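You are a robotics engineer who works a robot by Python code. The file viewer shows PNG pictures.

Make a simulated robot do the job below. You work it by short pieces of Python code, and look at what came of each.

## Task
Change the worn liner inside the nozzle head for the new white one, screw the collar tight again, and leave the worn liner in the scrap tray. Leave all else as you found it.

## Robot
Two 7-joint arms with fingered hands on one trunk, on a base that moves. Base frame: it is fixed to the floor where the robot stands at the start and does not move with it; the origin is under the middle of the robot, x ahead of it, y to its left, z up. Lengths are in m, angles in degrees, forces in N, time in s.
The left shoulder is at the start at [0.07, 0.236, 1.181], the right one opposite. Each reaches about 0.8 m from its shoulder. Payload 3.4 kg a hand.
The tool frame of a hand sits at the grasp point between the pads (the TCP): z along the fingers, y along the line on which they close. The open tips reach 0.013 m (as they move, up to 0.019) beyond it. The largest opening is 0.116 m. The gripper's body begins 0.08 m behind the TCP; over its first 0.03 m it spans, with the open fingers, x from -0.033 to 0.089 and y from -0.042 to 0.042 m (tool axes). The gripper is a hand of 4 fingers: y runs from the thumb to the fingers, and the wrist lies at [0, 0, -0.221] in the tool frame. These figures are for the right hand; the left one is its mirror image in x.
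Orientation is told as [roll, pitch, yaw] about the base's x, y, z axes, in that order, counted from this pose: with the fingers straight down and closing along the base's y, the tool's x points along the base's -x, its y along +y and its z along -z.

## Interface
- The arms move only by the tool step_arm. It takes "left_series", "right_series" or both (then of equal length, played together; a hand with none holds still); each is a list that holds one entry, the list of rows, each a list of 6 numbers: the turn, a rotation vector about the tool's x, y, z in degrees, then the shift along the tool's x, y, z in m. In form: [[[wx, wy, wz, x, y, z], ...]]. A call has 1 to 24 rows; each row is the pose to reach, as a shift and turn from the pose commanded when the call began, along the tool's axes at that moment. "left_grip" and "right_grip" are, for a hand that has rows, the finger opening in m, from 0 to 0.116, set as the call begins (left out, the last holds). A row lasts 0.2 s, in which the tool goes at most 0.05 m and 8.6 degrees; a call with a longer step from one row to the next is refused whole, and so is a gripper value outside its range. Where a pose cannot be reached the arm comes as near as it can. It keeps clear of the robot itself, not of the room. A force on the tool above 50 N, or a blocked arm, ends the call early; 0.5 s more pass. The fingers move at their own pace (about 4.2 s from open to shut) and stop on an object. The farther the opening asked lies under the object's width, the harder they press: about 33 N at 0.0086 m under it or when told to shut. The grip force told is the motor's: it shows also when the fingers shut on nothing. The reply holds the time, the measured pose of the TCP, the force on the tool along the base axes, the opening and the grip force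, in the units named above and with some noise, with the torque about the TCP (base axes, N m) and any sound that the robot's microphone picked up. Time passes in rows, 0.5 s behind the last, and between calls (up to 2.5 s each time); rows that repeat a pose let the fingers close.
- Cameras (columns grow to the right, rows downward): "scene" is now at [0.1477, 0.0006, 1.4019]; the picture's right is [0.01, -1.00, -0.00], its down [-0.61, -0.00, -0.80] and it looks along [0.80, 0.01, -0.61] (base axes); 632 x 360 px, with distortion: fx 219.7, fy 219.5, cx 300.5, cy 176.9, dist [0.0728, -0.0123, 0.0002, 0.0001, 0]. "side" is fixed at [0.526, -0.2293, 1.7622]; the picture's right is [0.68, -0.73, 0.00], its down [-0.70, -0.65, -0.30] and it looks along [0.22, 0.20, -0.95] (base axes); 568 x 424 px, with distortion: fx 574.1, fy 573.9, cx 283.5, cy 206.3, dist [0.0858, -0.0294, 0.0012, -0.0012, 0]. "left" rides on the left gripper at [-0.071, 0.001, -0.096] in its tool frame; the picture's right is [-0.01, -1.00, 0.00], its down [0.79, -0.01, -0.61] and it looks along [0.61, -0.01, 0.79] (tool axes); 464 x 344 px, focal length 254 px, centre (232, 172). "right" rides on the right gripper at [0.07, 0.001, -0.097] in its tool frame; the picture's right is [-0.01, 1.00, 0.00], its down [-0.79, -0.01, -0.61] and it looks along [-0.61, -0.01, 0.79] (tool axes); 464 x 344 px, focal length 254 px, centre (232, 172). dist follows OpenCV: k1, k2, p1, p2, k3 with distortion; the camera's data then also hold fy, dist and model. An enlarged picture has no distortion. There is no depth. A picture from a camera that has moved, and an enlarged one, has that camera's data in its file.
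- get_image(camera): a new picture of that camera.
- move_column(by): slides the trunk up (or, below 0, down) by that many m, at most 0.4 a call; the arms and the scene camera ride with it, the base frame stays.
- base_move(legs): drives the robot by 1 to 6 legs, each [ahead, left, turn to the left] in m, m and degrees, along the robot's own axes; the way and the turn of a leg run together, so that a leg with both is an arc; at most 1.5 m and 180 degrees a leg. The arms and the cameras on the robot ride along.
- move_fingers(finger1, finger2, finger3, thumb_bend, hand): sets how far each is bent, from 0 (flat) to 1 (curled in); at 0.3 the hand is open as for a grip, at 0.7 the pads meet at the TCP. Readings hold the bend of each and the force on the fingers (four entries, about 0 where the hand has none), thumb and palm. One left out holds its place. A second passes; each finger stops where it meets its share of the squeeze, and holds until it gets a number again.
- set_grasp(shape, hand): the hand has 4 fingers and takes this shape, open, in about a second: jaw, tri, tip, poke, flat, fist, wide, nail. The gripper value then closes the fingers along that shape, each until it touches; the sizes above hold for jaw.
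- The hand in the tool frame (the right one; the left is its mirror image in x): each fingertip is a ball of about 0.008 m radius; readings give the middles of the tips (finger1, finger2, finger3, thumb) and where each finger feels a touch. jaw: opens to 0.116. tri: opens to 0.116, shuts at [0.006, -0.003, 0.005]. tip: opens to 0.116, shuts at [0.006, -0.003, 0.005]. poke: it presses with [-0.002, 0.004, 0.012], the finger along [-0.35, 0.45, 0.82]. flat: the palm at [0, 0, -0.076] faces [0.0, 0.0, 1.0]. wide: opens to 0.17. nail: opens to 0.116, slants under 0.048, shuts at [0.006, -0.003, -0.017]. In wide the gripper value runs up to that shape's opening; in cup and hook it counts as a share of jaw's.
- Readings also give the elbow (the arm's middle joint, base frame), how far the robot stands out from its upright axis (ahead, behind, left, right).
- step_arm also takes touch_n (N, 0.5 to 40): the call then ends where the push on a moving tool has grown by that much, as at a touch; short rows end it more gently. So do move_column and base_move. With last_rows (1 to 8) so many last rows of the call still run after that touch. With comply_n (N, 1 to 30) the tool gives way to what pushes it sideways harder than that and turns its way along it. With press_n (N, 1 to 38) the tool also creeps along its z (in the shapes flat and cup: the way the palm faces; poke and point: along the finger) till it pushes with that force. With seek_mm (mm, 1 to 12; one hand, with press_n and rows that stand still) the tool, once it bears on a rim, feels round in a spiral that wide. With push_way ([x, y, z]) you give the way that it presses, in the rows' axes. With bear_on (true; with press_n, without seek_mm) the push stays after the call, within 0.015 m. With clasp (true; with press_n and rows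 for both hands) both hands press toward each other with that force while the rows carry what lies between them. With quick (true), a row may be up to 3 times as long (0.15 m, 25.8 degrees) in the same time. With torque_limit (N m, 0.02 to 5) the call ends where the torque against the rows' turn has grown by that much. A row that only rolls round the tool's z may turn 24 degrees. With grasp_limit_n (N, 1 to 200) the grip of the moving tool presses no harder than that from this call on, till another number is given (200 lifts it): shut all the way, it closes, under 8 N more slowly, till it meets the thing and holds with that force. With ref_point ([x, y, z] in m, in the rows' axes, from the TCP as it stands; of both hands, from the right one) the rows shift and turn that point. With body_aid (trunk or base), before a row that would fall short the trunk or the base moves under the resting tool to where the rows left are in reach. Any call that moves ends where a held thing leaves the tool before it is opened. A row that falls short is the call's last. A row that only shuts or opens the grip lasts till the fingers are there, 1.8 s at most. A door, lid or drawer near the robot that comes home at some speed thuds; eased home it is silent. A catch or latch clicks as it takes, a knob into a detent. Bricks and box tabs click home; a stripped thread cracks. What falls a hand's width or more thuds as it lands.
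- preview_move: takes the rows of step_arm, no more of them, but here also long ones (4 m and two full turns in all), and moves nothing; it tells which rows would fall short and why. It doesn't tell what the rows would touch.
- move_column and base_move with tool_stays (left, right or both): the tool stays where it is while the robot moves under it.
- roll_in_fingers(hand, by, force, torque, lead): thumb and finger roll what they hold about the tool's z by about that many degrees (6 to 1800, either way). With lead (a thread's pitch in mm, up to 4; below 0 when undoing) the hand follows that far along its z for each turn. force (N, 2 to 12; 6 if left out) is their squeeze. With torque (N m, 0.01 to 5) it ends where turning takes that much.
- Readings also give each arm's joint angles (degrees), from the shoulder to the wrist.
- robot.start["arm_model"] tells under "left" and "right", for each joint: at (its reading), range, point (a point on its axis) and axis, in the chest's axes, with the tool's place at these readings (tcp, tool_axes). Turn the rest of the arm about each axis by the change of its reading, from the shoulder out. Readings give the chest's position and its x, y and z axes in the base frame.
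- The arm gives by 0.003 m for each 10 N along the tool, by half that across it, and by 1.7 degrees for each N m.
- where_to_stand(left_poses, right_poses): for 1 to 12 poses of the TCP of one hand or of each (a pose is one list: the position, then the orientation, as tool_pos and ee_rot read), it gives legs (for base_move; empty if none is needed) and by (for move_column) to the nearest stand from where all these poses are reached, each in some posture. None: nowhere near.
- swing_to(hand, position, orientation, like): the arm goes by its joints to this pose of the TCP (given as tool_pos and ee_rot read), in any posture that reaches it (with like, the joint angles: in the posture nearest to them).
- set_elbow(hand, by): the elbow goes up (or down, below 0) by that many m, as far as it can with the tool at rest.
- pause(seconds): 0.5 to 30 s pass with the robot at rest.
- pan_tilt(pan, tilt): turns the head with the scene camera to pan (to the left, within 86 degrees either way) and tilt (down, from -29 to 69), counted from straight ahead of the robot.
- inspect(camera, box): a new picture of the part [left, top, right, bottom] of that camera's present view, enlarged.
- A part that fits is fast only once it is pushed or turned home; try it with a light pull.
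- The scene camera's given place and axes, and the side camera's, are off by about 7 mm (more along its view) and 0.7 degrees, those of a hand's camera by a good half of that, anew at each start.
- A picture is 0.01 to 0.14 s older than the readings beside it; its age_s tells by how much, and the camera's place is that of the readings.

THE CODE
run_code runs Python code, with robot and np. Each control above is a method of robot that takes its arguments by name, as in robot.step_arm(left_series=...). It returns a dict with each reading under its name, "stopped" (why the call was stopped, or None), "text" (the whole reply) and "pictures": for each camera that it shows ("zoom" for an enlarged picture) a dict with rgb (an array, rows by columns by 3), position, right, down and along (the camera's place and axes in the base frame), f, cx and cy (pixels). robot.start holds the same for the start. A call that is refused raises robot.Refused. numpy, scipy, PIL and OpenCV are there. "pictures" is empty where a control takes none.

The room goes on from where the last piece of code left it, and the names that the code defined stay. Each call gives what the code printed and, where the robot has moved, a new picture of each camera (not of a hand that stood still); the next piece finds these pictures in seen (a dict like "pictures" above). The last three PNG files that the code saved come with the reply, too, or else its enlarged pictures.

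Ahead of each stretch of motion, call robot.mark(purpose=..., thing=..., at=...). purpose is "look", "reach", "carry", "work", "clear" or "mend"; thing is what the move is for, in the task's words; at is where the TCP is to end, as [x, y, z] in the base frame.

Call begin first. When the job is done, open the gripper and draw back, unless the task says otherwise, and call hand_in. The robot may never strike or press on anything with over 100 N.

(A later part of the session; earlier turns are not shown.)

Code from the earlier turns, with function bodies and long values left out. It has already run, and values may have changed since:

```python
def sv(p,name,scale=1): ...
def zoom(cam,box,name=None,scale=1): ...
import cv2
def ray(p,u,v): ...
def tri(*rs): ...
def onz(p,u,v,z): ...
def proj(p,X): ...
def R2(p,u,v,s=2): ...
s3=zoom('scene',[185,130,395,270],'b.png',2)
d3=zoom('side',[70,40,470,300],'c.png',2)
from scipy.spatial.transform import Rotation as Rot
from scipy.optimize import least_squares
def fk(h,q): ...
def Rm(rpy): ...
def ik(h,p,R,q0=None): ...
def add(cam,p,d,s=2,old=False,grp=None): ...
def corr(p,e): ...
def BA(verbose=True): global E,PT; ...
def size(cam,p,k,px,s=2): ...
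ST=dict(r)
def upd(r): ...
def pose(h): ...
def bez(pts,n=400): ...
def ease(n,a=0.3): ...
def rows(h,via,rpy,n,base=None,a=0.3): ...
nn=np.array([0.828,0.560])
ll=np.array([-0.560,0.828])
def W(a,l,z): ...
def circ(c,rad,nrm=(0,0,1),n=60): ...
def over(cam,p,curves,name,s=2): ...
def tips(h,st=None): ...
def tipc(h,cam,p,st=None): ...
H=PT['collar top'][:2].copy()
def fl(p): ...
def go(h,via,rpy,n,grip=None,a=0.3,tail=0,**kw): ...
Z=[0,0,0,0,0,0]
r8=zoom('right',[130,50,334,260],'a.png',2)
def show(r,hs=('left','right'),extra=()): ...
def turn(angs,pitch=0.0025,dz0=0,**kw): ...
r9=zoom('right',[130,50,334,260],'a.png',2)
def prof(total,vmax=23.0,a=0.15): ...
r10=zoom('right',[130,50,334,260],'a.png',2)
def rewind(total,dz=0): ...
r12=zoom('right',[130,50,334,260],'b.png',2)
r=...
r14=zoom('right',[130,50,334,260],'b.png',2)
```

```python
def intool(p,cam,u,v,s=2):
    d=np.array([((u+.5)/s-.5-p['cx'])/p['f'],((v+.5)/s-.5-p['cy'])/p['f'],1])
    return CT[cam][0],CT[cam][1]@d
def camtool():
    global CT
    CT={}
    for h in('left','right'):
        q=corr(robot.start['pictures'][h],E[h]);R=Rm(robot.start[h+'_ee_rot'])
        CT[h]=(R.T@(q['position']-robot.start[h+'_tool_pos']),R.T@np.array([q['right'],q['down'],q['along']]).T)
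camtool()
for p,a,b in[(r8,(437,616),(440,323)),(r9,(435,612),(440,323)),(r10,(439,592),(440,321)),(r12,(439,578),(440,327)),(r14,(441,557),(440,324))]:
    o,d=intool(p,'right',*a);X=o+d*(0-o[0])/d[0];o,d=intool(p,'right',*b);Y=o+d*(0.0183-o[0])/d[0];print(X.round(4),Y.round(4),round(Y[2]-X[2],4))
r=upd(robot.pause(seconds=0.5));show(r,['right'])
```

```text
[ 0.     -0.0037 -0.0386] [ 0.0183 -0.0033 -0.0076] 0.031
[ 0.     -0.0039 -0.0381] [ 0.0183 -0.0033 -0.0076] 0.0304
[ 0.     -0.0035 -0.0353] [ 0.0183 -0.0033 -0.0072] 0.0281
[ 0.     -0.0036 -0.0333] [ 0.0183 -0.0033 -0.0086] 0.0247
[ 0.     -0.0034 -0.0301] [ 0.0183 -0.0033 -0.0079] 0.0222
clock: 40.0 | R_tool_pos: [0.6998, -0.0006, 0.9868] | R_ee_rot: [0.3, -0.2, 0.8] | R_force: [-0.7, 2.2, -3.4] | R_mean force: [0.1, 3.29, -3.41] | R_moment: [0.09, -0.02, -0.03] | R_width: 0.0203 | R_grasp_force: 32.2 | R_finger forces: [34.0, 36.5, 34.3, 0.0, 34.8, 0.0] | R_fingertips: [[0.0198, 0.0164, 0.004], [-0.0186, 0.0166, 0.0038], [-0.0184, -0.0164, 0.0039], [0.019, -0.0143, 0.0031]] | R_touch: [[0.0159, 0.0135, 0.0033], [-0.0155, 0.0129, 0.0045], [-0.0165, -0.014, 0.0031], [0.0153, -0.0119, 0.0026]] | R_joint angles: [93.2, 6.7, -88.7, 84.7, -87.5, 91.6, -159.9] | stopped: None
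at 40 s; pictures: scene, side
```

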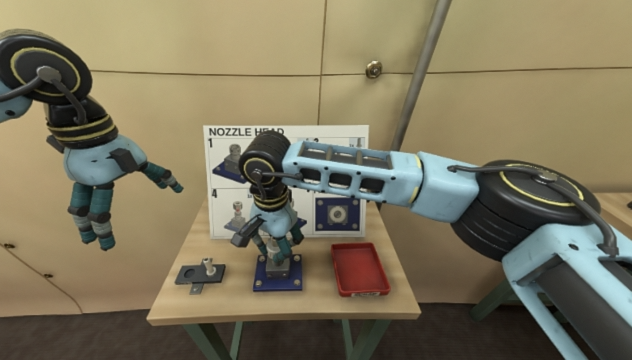

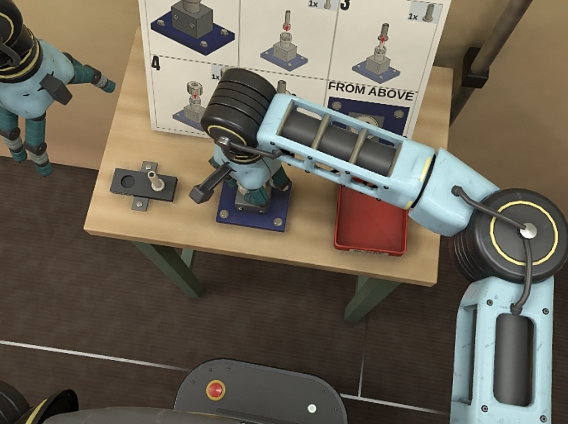

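```python
r=rewind(330,dz=0.001)
r=upd(robot.step_arm(right_series=[[Z]],right_grip=0.012));show(r,['right'])
st7=dict(ST)
if max(np.abs(r['right_force']))<12:
    r=turn(prof(-330),pitch=0.0052,torque_limit=1.5)
r15=zoom('right',[130,50,334,260],'b.png',2)
l10=zoom('left',[220,160,340,280],'c.png',2)
```

```text
clock: 45.8 | R_tool_pos: [0.6998, -0.0013, 0.9879] | R_ee_rot: [0.2, -0.3, 30.7] | R_force: [0.2, -0.5, -0.1] | R_moment: [0.01, 0.02, 0.02] | R_width: 0.0399 | R_grasp_force: 0.2 | R_finger forces: [0.0, 0.1, 0.0, 0.1, 0.0, 0.1] | R_fingertips: [[0.0187, 0.0273, 0.0035], [-0.0191, 0.0278, 0.0037], [-0.02, -0.028, 0.0041], [0.0189, -0.0282, 0.0054]] | R_joint angles: [100.3, 6.3, -96.5, 84.4, -79.7, 85.5, 169.4] | right joints allow a turn about the tool's z of: [0.0, -340.0] | stopped: None
clock: 47.2 | R_tool_pos: [0.6994, -0.0006, 0.9865] | R_ee_rot: [0.3, -0.4, 30.8] | R_force: [0.9, 0.6, -0.6] | R_mean force: [0.18, 0.03, 0.52] | R_moment: [0.11, -0.02, -0.05] | R_width: 0.0204 | R_grasp_force: 22.6 | R_finger forces: [23.1, 25.2, 24.1, 0.0, 23.8, 0.0] | R_fingertips: [[0.0187, 0.0171, 0.0042], [-0.019, 0.0178, 0.0038], [-0.0195, -0.0168, 0.004], [0.0203, -0.0144, 0.0028]] | R_touch: [[0.0143, 0.0136, 0.0042], [-0.0147, 0.0149, 0.0041], [-0.0144, -0.0145, 0.004], [0.0167, -0.0113, 0.0033]] | R_joint angles: [100.1, 6.5, -96.5, 84.6, -79.8, 85.2, 169.4] | right joints allow a turn about the tool's z of: [0.0, -340.0] | stopped: None
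clock: 51.2 | R_tool_pos: [0.6987, 0.0006, 0.992] | R_ee_rot: [0.3, -0.4, 1.0] | R_force: [0.6, 0.7, -0.3] | R_moment: [-0.02, 0.03, -0.02] | R_width: 0.0204 | R_grasp_force: 23.2 | R_finger forces: [27.6, 29.5, 29.5, 0.1, 28.4, 0.0] | R_fingertips: [[0.0185, 0.0171, 0.003], [-0.019, 0.0178, 0.0038], [-0.0195, -0.0168, 0.004], [0.0203, -0.0144, 0.0028]] | R_touch: [[0.0146, 0.0132, 0.0036], [-0.0155, 0.0146, 0.0045], [-0.0144, -0.0138, 0.0039], [0.0168, -0.0109, 0.0025]] | R_joint angles: [93.1, 6.3, -87.6, 84.1, -87.8, 92.8, -160.2] | right joints allow a turn about the tool's z of: [330.0, -10.0] | stopped: None
at 51 s; pictures: scene, right, side, b.png, c.png
```

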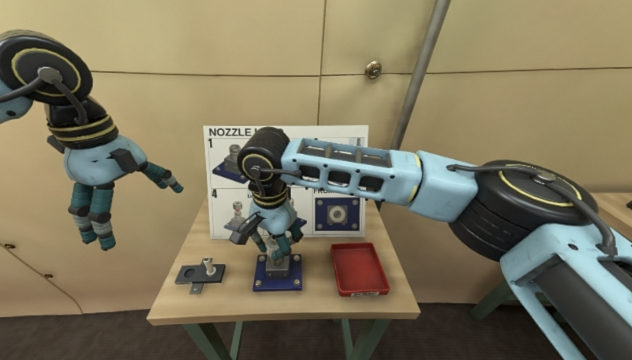

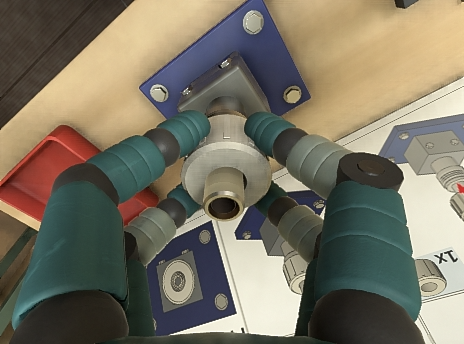

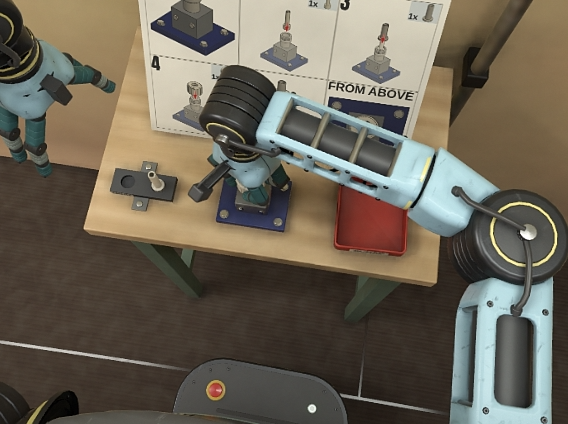

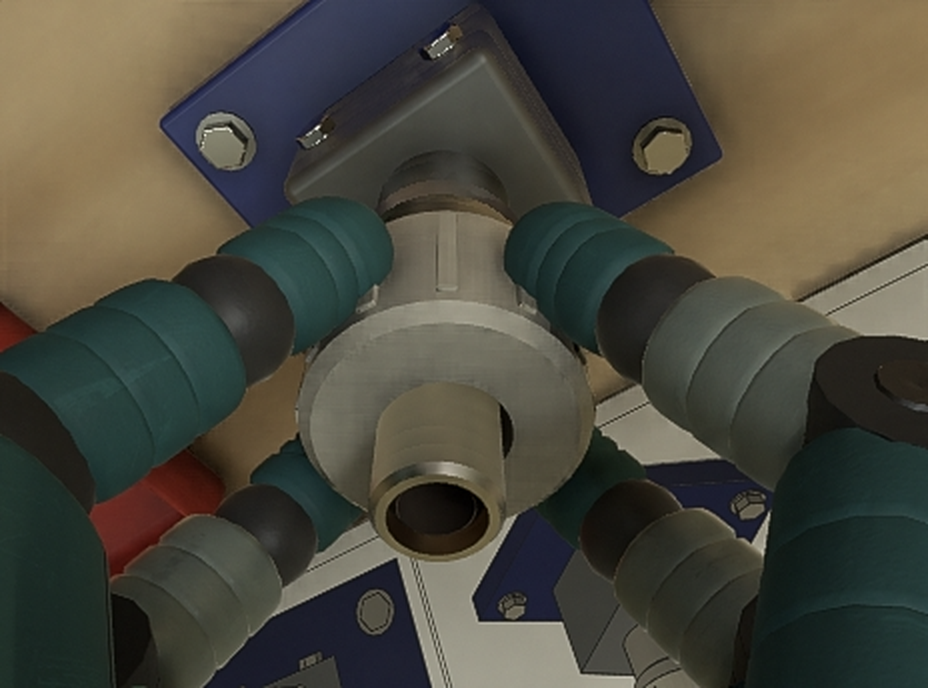

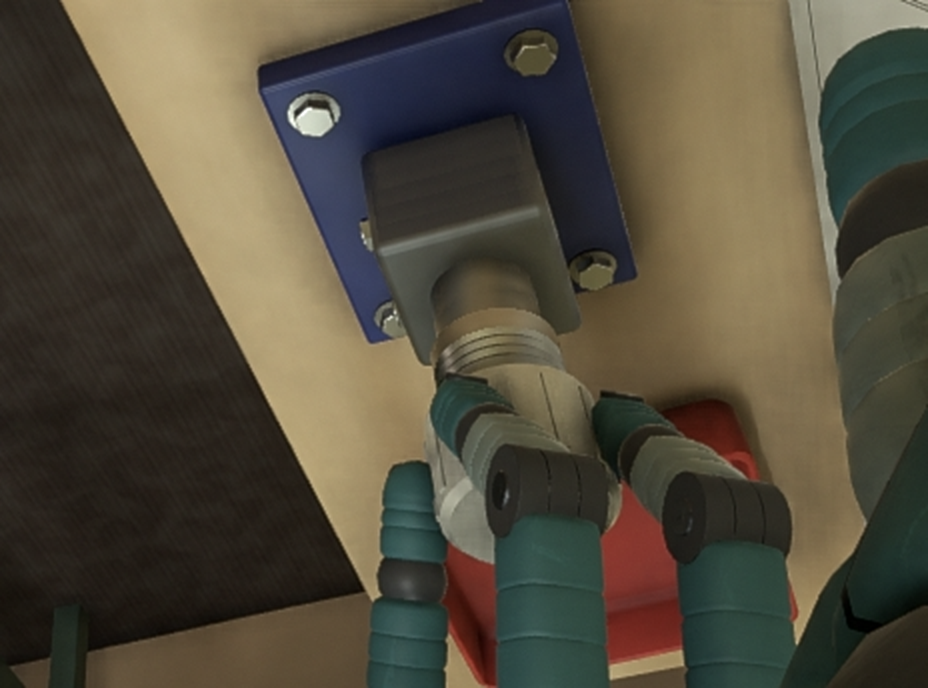

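```python
st8=dict(ST)
p0,Rc=pose('right')
tgt=p0+Rc@[0,-0.0007,0]
robot.mark(purpose='carry',thing='collar',at=fl([tgt[0],tgt[1],1.052]))
r=go('right',[tgt+[0,0,0.004],[tgt[0],tgt[1],1.02],[tgt[0],tgt[1],1.052]],None,10,touch_n=6)
r16=zoom('right',[130,50,334,260],'b.png',2)
l11=zoom('left',[220,160,340,280],'c.png',2)
s12=zoom('scene',[222,215,332,285],'a.png',2)
```

```text
clock: 54.5 | R_tool_pos: [0.6987, -0.0005, 1.0515] | R_ee_rot: [0.3, -0.3, 0.9] | R_force: [-0.7, -0.2, -0.6] | R_moment: [0.0, 0.0, 0.04] | R_width: 0.0202 | R_grasp_force: 23.1 | R_finger forces: [30.2, 29.9, 31.1, 0.1, 31.0, 0.1] | R_fingertips: [[0.0192, 0.0165, 0.0037], [-0.0195, 0.0171, 0.0042], [-0.0195, -0.0168, 0.004], [0.0199, -0.0152, 0.0037]] | R_touch: [[0.0151, 0.0141, 0.0035], [-0.0147, 0.0135, 0.0041], [-0.0149, -0.0126, 0.0039], [0.0174, -0.0117, 0.0038]] | R_joint angles: [98.3, 5.6, -83.1, 81.6, -83.3, 98.5, -160.9] | right joints allow a turn about the tool's z of: [340.0, -10.0] | stopped: None
at 54 s; pictures: scene, right, side, b.png, c.png, a.png
```

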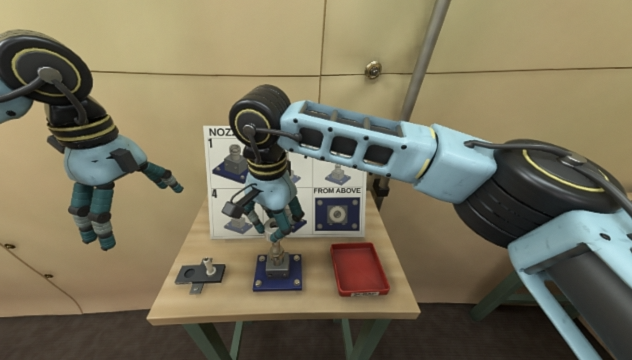

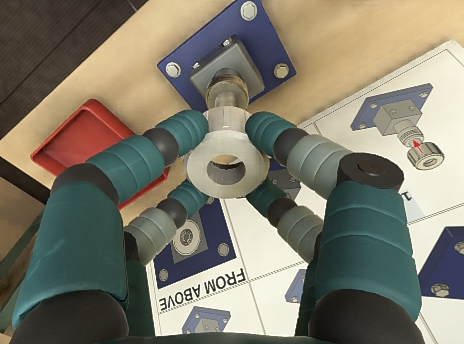

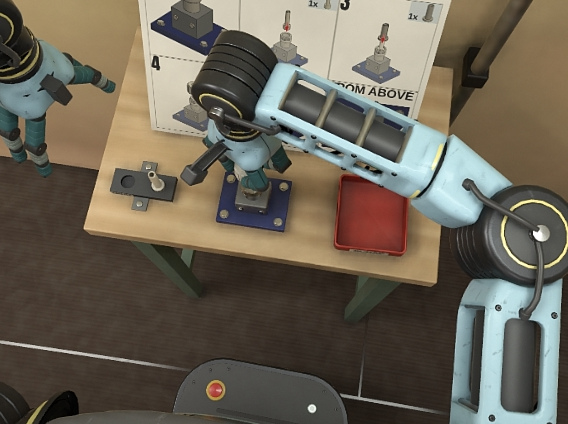

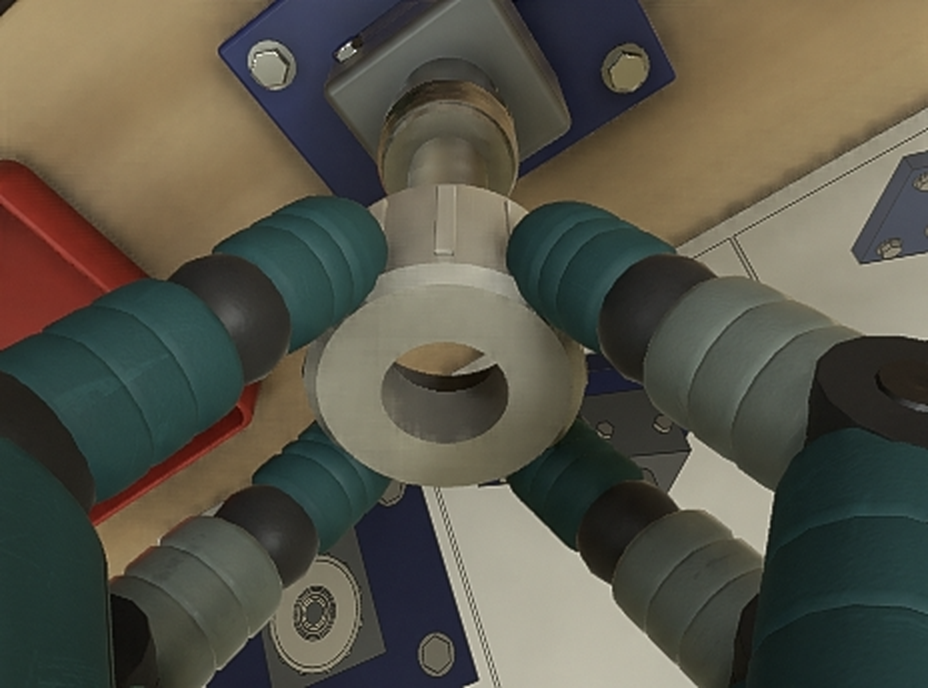

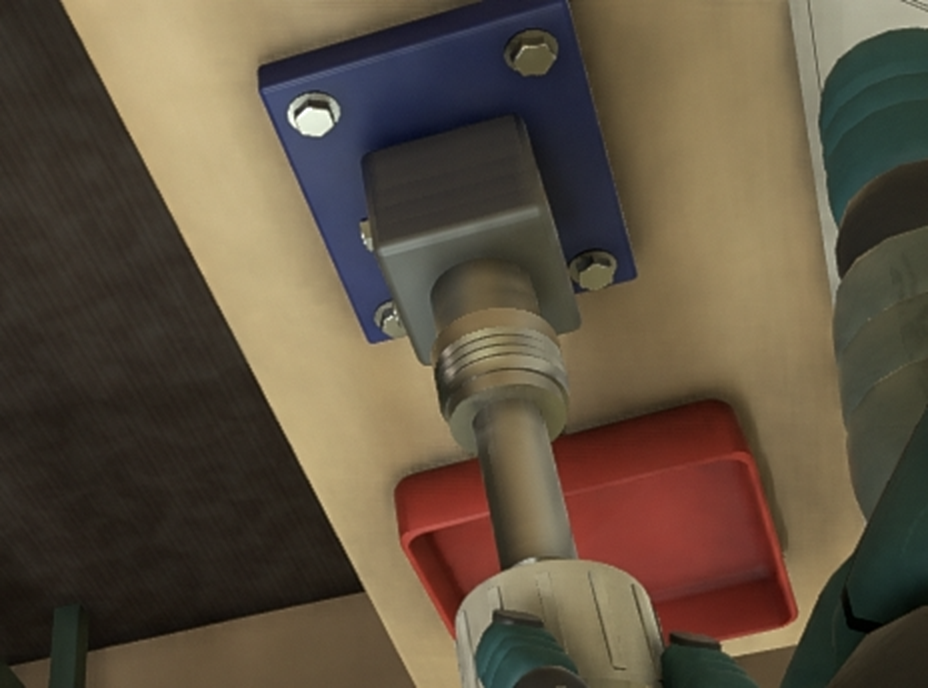

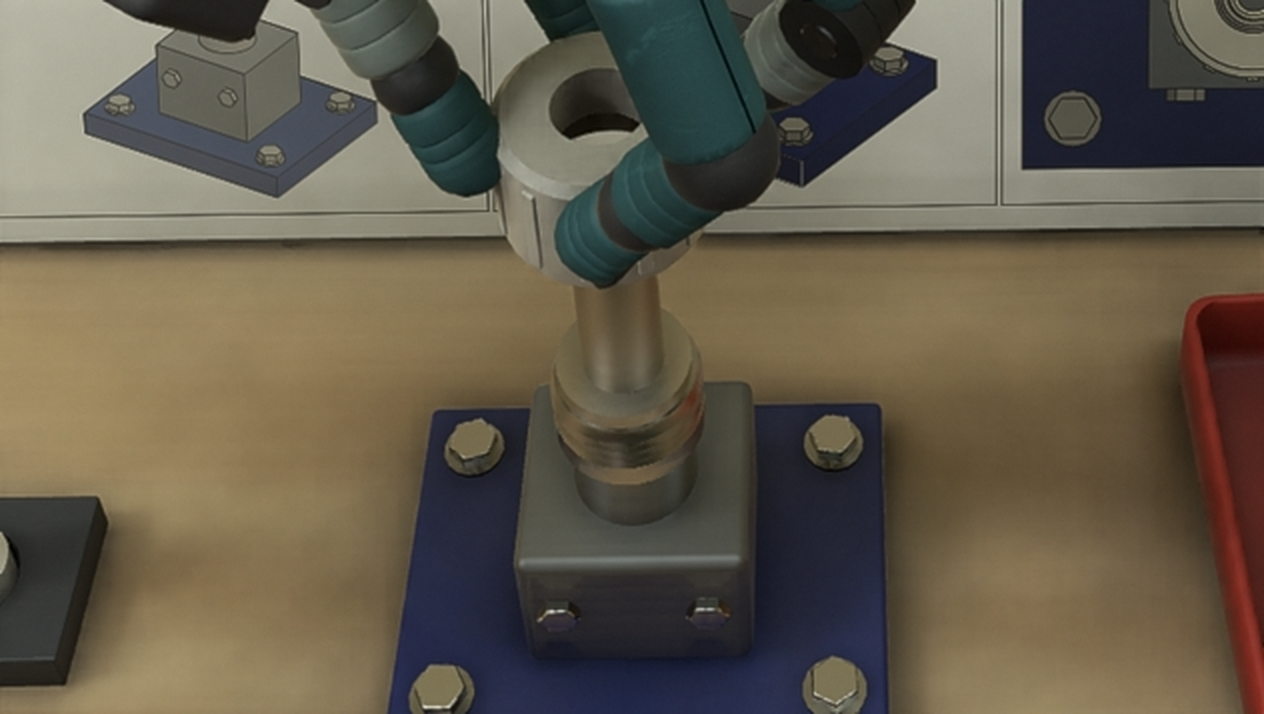

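```python
st9=dict(ST)
def projT(cam,p,X,s=2):
    o,A=CT[cam];q=(np.atleast_2d(X)-o)@A
    return (np.c_[p['cx']+p['f']*q[:,0]/q[:,2],p['cy']+p['f']*q[:,1]/q[:,2]]+.5)*s-.5
def fitcyl(cam,p,sets,x0):
    def f(x):
        a=np.array([x[3],x[4],1]);a/=np.linalg.norm(a);res=[]
        for (rad,dz),pts in sets:
            C=projT(cam,p,np.array(circ(x[:3]+a*dz,rad,a,1500)))
            for q in pts: res.append(np.min(np.linalg.norm(C-q,axis=1)))
        return res
    s=least_squares(f,x0,x_scale=[.001,.001,.001,.02,.02],diff_step=None,jac='3-point');return s.x,np.round(s.fun,1)
for p,sets in [(r15,[((0.0208,0.0015),[(445,300),(299,415),(593,415),(340,340),(551,341)]),((0.0094,0),[(513,430)]),((0.0208,0.028),[(447,212)]),((0.0190,0),[(445,323),(312,420),(580,420)])]),
  (r16,[((0.0208,0.0015),[(445,264),(306,375),(584,375)]),((0.0094,0),[(445,342),(445,442),(381,392),(509,392)]),((0.0208,0.028),[(447,185)]),((0.0190,0),[(445,285),(445,486),(317,385),(573,385)])])]:
    x,e=fitcyl('right',p,sets,np.array([0.0005,-0.003,-0.006,0.01,0.01]));print(x[:3].round(4),np.degrees(x[3:]).round(1),e)
r17=zoom('right',[165,90,290,210],'a.png',2)
l12=zoom('left',[235,215,365,320],'b.png',2)
d4=zoom('side',[190,130,310,220],'c.png',2)
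```

```text
[-0.0014 -0.0031 -0.0061] [0.6 0.3] [3.5 0.9 0.7 1.8 1.8 0.6 0.4 1.2 0.7 0.6]
[-0.0005 -0.0033  0.0023] [0.6 0.9] [1.8 0.2 0.1 0.1 0.1 0.8 1.  0.5 1.9 0.5 0.2 0.2]
at 54 s; pictures: a.png, b.png, c.png
```

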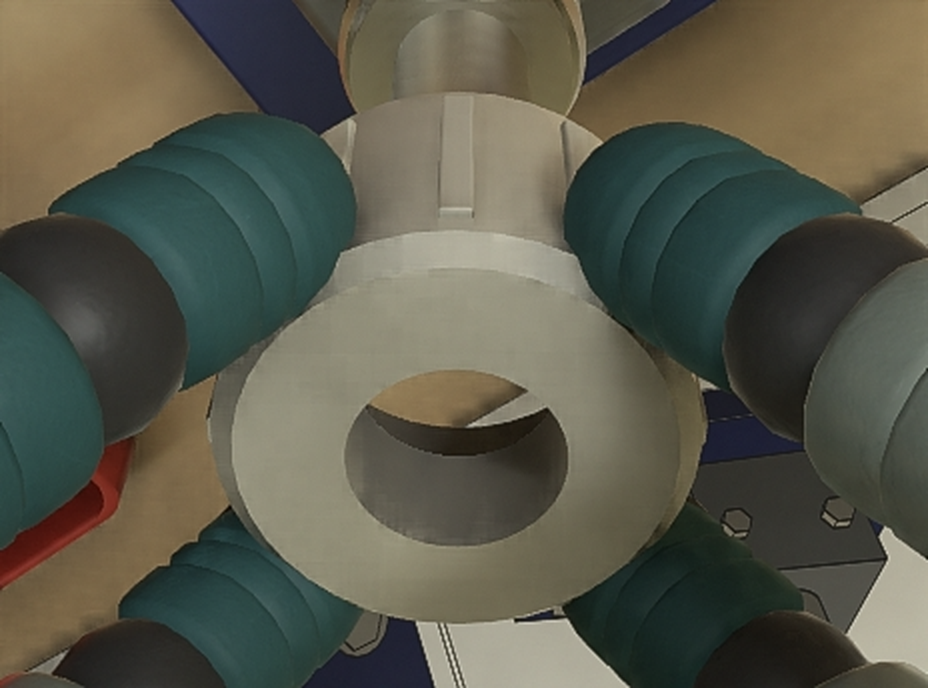

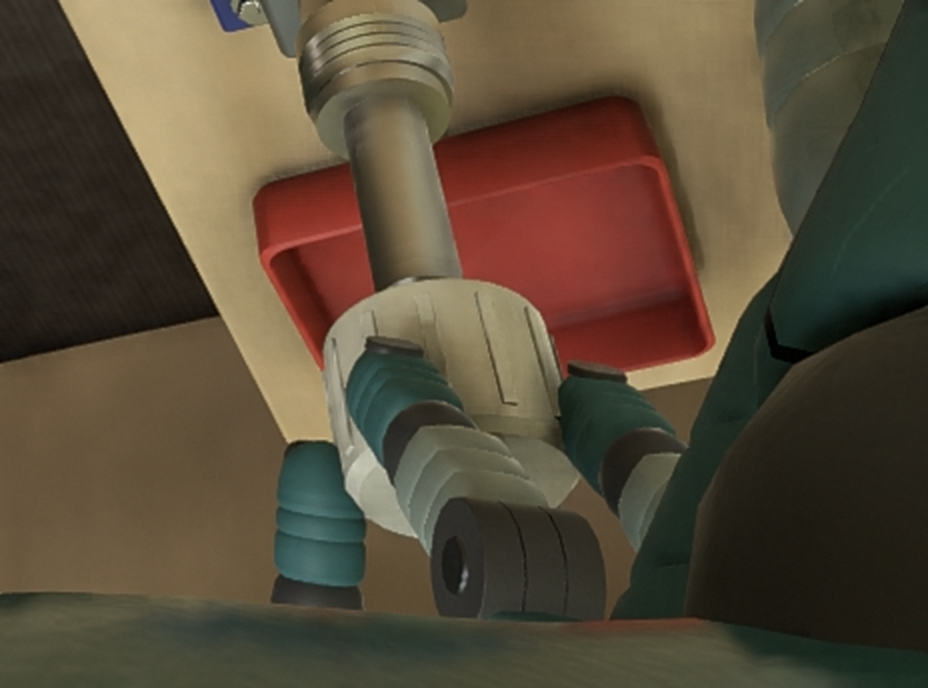

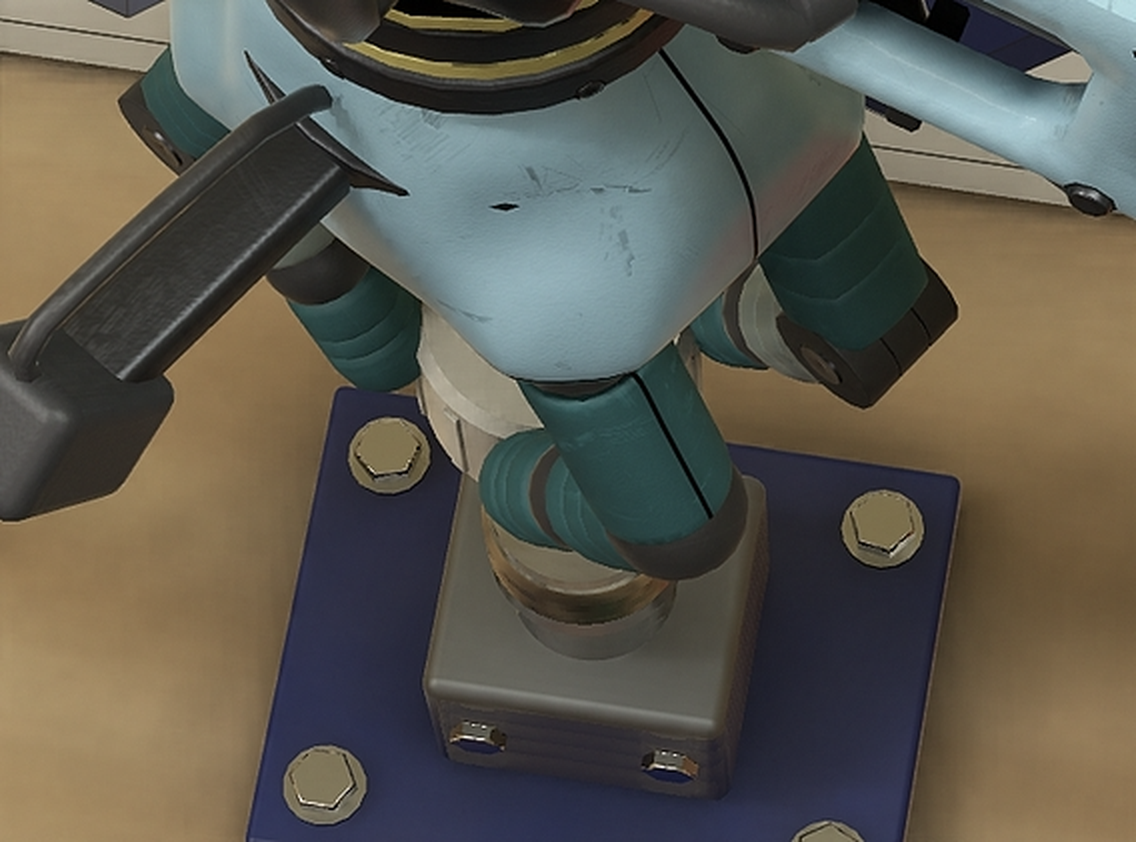

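```python
r18a=zoom('right',[130,50,334,260],'a.png',2)
r=upd(robot.pause(seconds=1.0));show(r,['right'])
r18=zoom('right',[130,50,334,260],'b.png',2)
```

```text
clock: 55.5 | R_tool_pos: [0.6986, -0.0006, 1.0514] | R_ee_rot: [0.3, -0.3, 0.9] | R_force: [0.2, 0.0, -0.8] | R_mean force: [0.19, -0.03, -0.16] | R_moment: [0.04, 0.02, -0.02] | R_width: 0.0197 | R_grasp_force: 22.3 | R_finger forces: [29.5, 28.9, 31.9, 0.0, 29.6, 0.0] | R_fingertips: [[0.0192, 0.0165, 0.0037], [-0.0195, 0.0171, 0.0042], [-0.0195, -0.0168, 0.004], [0.0199, -0.0152, 0.0037]] | R_touch: [[0.0157, 0.0138, 0.0036], [-0.0151, 0.0144, 0.0038], [-0.0156, -0.0145, 0.004], [0.016, -0.0116, 0.0038]] | R_joint angles: [98.3, 5.6, -83.1, 81.6, -83.3, 98.5, -160.9] | stopped: None
at 55 s; pictures: scene, side, a.png, b.png
```

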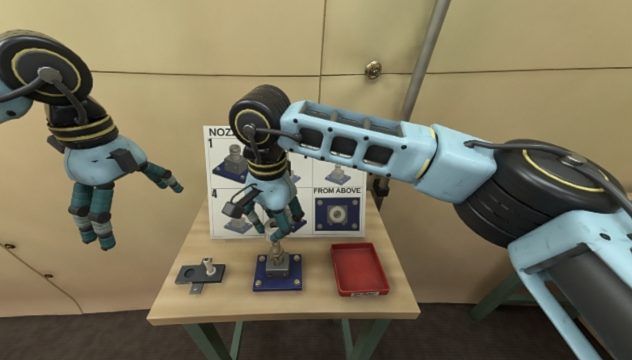

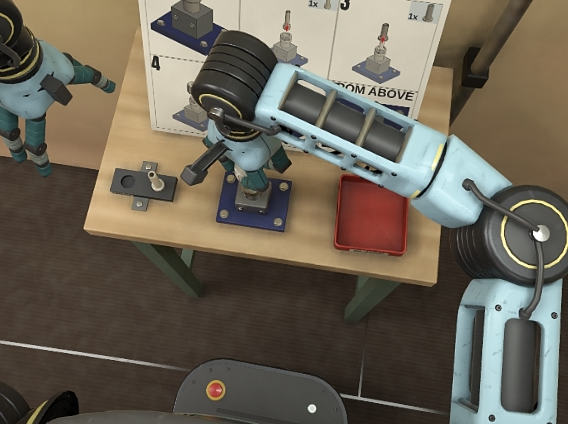

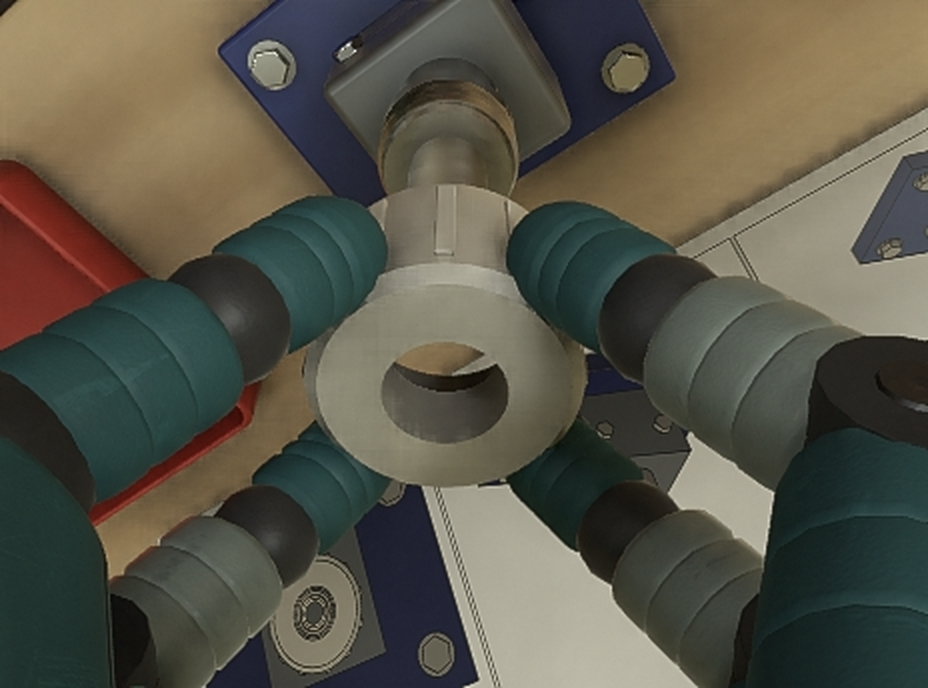

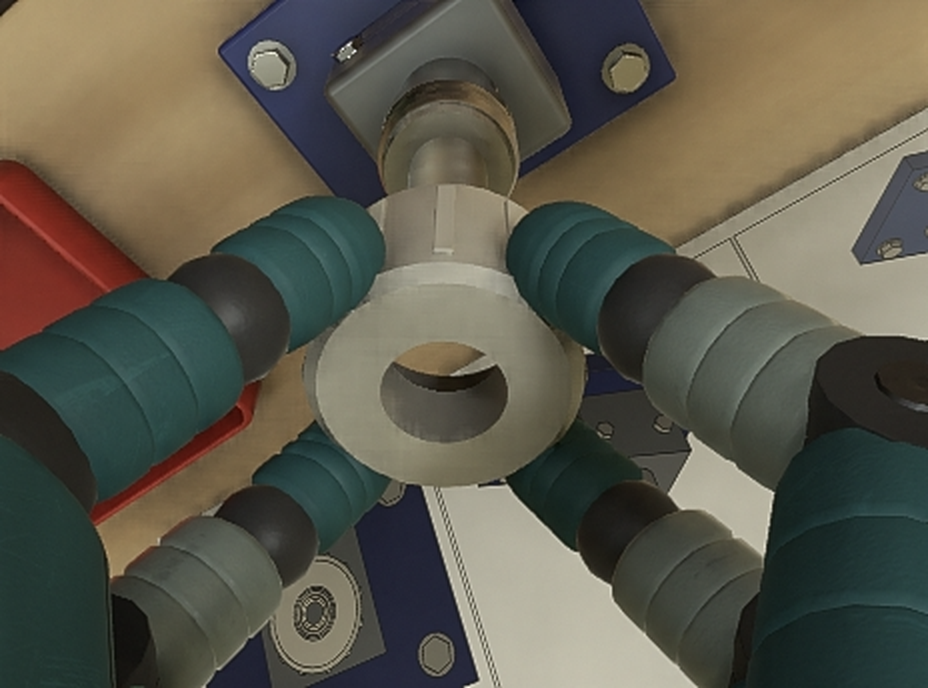

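```python
r19=zoom('right',[130,50,334,260])
def shift(a,b,box):
    x0,y0,x1,y1=box;f=lambda p:cv2.GaussianBlur(cv2.cvtColor(p['rgb'],cv2.COLOR_RGB2GRAY).astype(np.float32),(0,0),1)[y0:y1,x0:x1]
    M=np.eye(2,3,dtype=np.float32);_,M=cv2.findTransformECC(f(a),f(b),M,cv2.MOTION_TRANSLATION);return M[:,2]*2
print(shift(r16,r18a,(180,200,265,250)),shift(r18a,r18,(180,200,265,250)),shift(r18,r19,(180,200,265,250)))
def nl(X): return np.round([(X[:2]-H)@nn,(X[:2]-H)@ll],4)
def onz2(cam,p,u,v,z,s=2): return onz(corr(p,E[cam]),(u+.5)/s-.5,(v+.5)/s-.5,z)
for k,uv,z in [('tray BL',(765,432),0.905),('tray BR',(967,450),0.905),('tray FR',(957,662),.905),('tray FL',(749,642),.905),('board BL',(228,305),.88),('board BR',(948,408),.88),('tab FL',(38,586),.88),('tab FR',(1042,741),.88),('plate BR',(629,451),.89),('plate FL',(412,567),.89)]:
    print(k,nl(onz2('side',d3,*uv,z)))
for k in('c1','c2','liner top','hole'): print(k,nl(PT[k]))
for k,(a,b) in {'tray BL':((791,207),(768,434)),'board BR':((856,168),(948,408)),'tab FR':((1093,260),(1042,741))}.items(): print(k,tri(R2(corr(s3,E['scene']),*a),R2(corr(d3,E['side']),*b)))
CP=W(0.05,-0.087,0.918)
RR=rows('right',[W(0.005,-0.012,1.066),W(0.05,-0.087,1.066),W(0.05,-0.087,0.99),CP],[0,0,-56],12)
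print(robot.preview_move(right_series=[RR])['text'])
```

```text
[ 0.01746722 -0.01071279] [-0.24947472 -0.19490081] [-0.00471762  0.01456532]
tray BL [ 0.0603 -0.1283]
tray BR [ 0.0673 -0.2408]
tray FR [-0.054  -0.2465]
tray FL [-0.0605 -0.1351]
board BL [0.0997 0.1936]
board BR [ 0.1012 -0.2319]
tab FL [-0.0846  0.2599]
tab FR [-0.084  -0.3007]
plate BR [ 0.0427 -0.0543]
plate FL [-0.0437  0.0541]
c1 [0.0193 0.1313]
c2 [-0.0202  0.1312]
liner top [-0.0003  0.1562]
hole [-0.0005  0.2066]
tray BL (array([ 0.81976566, -0.07675876,  0.90984429]), [0.000354958075149916, 0.00035495807514992117])
board BR (array([ 0.91252128, -0.13712132,  0.88139668]), [0.0005103406328727549, 0.0005103406328727512])
tab FR (array([ 0.7994143 , -0.29706722,  0.87742484]), [0.0004948891997208613, 0.0004948891997208488])
every row is in reach
right fingertips at the last pose, as now bent (base frame): [[0.793, -0.021, 0.914], [0.814, -0.052, 0.914], [0.786, -0.071, 0.914], [0.766, -0.038, 0.914]]
at 55 s; pictures: scene, side, 093_zoom.png
```

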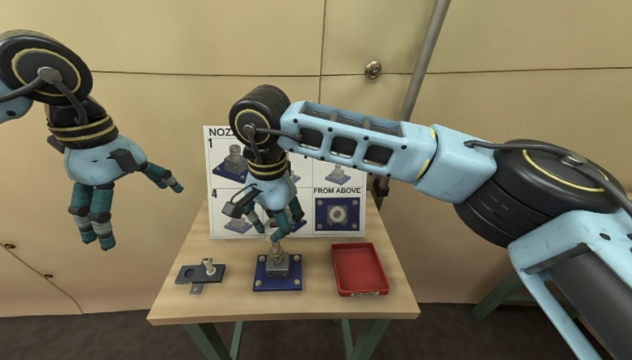

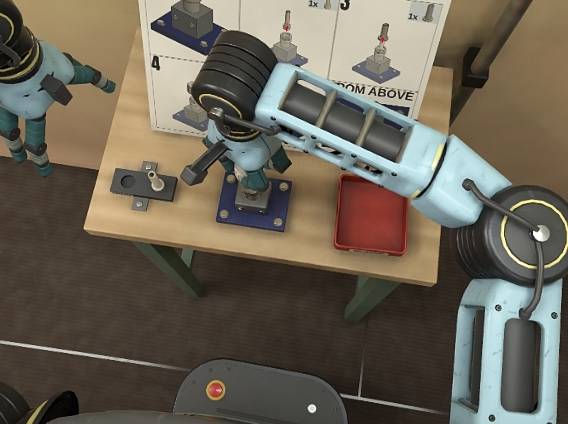

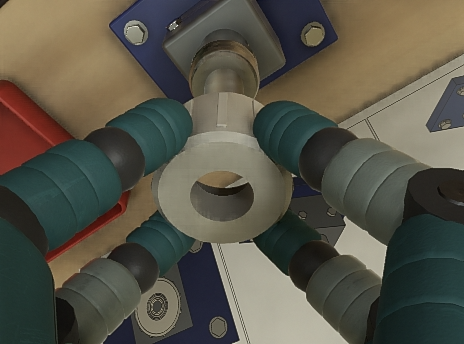

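```python
def rows(h,via,rpy,n,base=None,a=0.3,rot=(0,1)):
    p0,Rc=base or pose(h);C=bez([p0]+list(via));L=np.r_[0,np.cumsum(np.linalg.norm(np.diff(C,axis=0),axis=1))]
    w=np.zeros(3) if rpy is None else Rot.from_matrix(Rc.T@(Rm(rpy) if np.ndim(rpy)==1 else rpy)).as_rotvec(degrees=True);out=[]
    er=np.r_[0,ease(100,0.2)]
    for i,s in enumerate(ease(n,a)):
        p=np.array([np.interp(s*L[-1],L,C[:,j]) for j in range(3)])
        u=np.interp(np.clip(((i+1)/n-rot[0])/(rot[1]-rot[0]),0,1),np.linspace(0,1,101),er)
        out.append([float(x) for x in np.r_[w*u,Rc.T@(p-p0)]])
    return out
def go(h,via,rpy,n,grip=None,a=0.3,tail=0,rot=(0,1),**kw):
    R_=rows(h,via,rpy,n,a=a,rot=rot);R_+= [R_[-1]]*tail
    k={h+'_series':[R_]}
    if grip is not None: k[h+'_grip']=grip
    r=upd(robot.step_arm(**k,**kw));show(r,[h]);return r
CP=W(0.05,-0.087,0.919)
robot.mark(purpose='carry',thing='collar',at=fl(W(0.05,-0.087,0.909)))
r=go('right',[W(0.005,-0.012,1.066),W(0.05,-0.087,1.066),W(0.05,-0.087,0.99),CP],[0,0,-56],14,rot=(0,0.7))
r20=zoom('right',[130,50,334,260],'a.png',2)
if r['stopped'] is None and min(np.array(r['right_finger forces'])[[0,1,2,4]])>3:
    p=pose('right')[0]
    r=go('right',[[p[0],p[1],0.903]],None,8,a=0.1,touch_n=2.5)
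r21=zoom('right',[130,50,334,260],'b.png',2)
s13=zoom('scene',[250,205,380,285],'c.png',2)
```

```text
clock: 58.9 | R_tool_pos: [0.7897, -0.0446, 0.9197] | R_ee_rot: [-0.4, -0.4, -55.9] | R_force: [-0.4, 0.6, -0.2] | R_moment: [-0.01, 0.01, 0.0] | R_width: 0.0202 | R_grasp_force: 22.5 | R_finger forces: [29.7, 30.1, 33.0, 0.0, 32.3, 0.0] | R_fingertips: [[0.0185, 0.017, 0.0027], [-0.0195, 0.0171, 0.0042], [-0.0195, -0.0168, 0.004], [0.019, -0.015, 0.0039]] | R_touch: [[0.0149, 0.0134, 0.0027], [-0.0149, 0.0142, 0.0048], [-0.0141, -0.0143, 0.0031], [0.0162, -0.0115, 0.004]] | R_joint angles: [87.4, 18.6, -93.7, 84.0, -91.8, 85.5, -115.8] | right joints allow a turn about the tool's z of: [290.0, -50.0] | stopped: None
clock: 61.0 | R_tool_pos: [0.7896, -0.0456, 0.9062] | R_ee_rot: [-0.4, -0.4, -55.9] | R_force: [0.6, -0.4, 0.2] | R_moment: [-0.02, 0.02, -0.03] | R_width: 0.0202 | R_grasp_force: 27.9 | R_finger forces: [33.8, 34.4, 37.3, 0.0, 36.4, 0.0] | R_fingertips: [[0.0185, 0.017, 0.0027], [-0.0195, 0.0171, 0.0042], [-0.0195, -0.0168, 0.004], [0.019, -0.015, 0.0039]] | R_touch: [[0.0156, 0.0136, 0.0033], [-0.0153, 0.0142, 0.0035], [-0.0163, -0.0132, 0.0042], [0.0156, -0.0121, 0.0029]] | R_joint angles: [86.4, 18.4, -94.4, 83.3, -92.7, 84.4, -116.0] | right joints allow a turn about the tool's z of: [290.0, -50.0] | stopped in row 8 (right hand): the force on the tool changed by as much as was asked; the commanded pose now lies on the row's line, as far along as the tool got | stopped: stopped in row 8 (right hand): the force on the tool changed by as much as was asked; the commanded pose now lies on the row's line, as far along as the tool got
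at 61 s; pictures: scene, right, side, a.png, b.png, c.png
```

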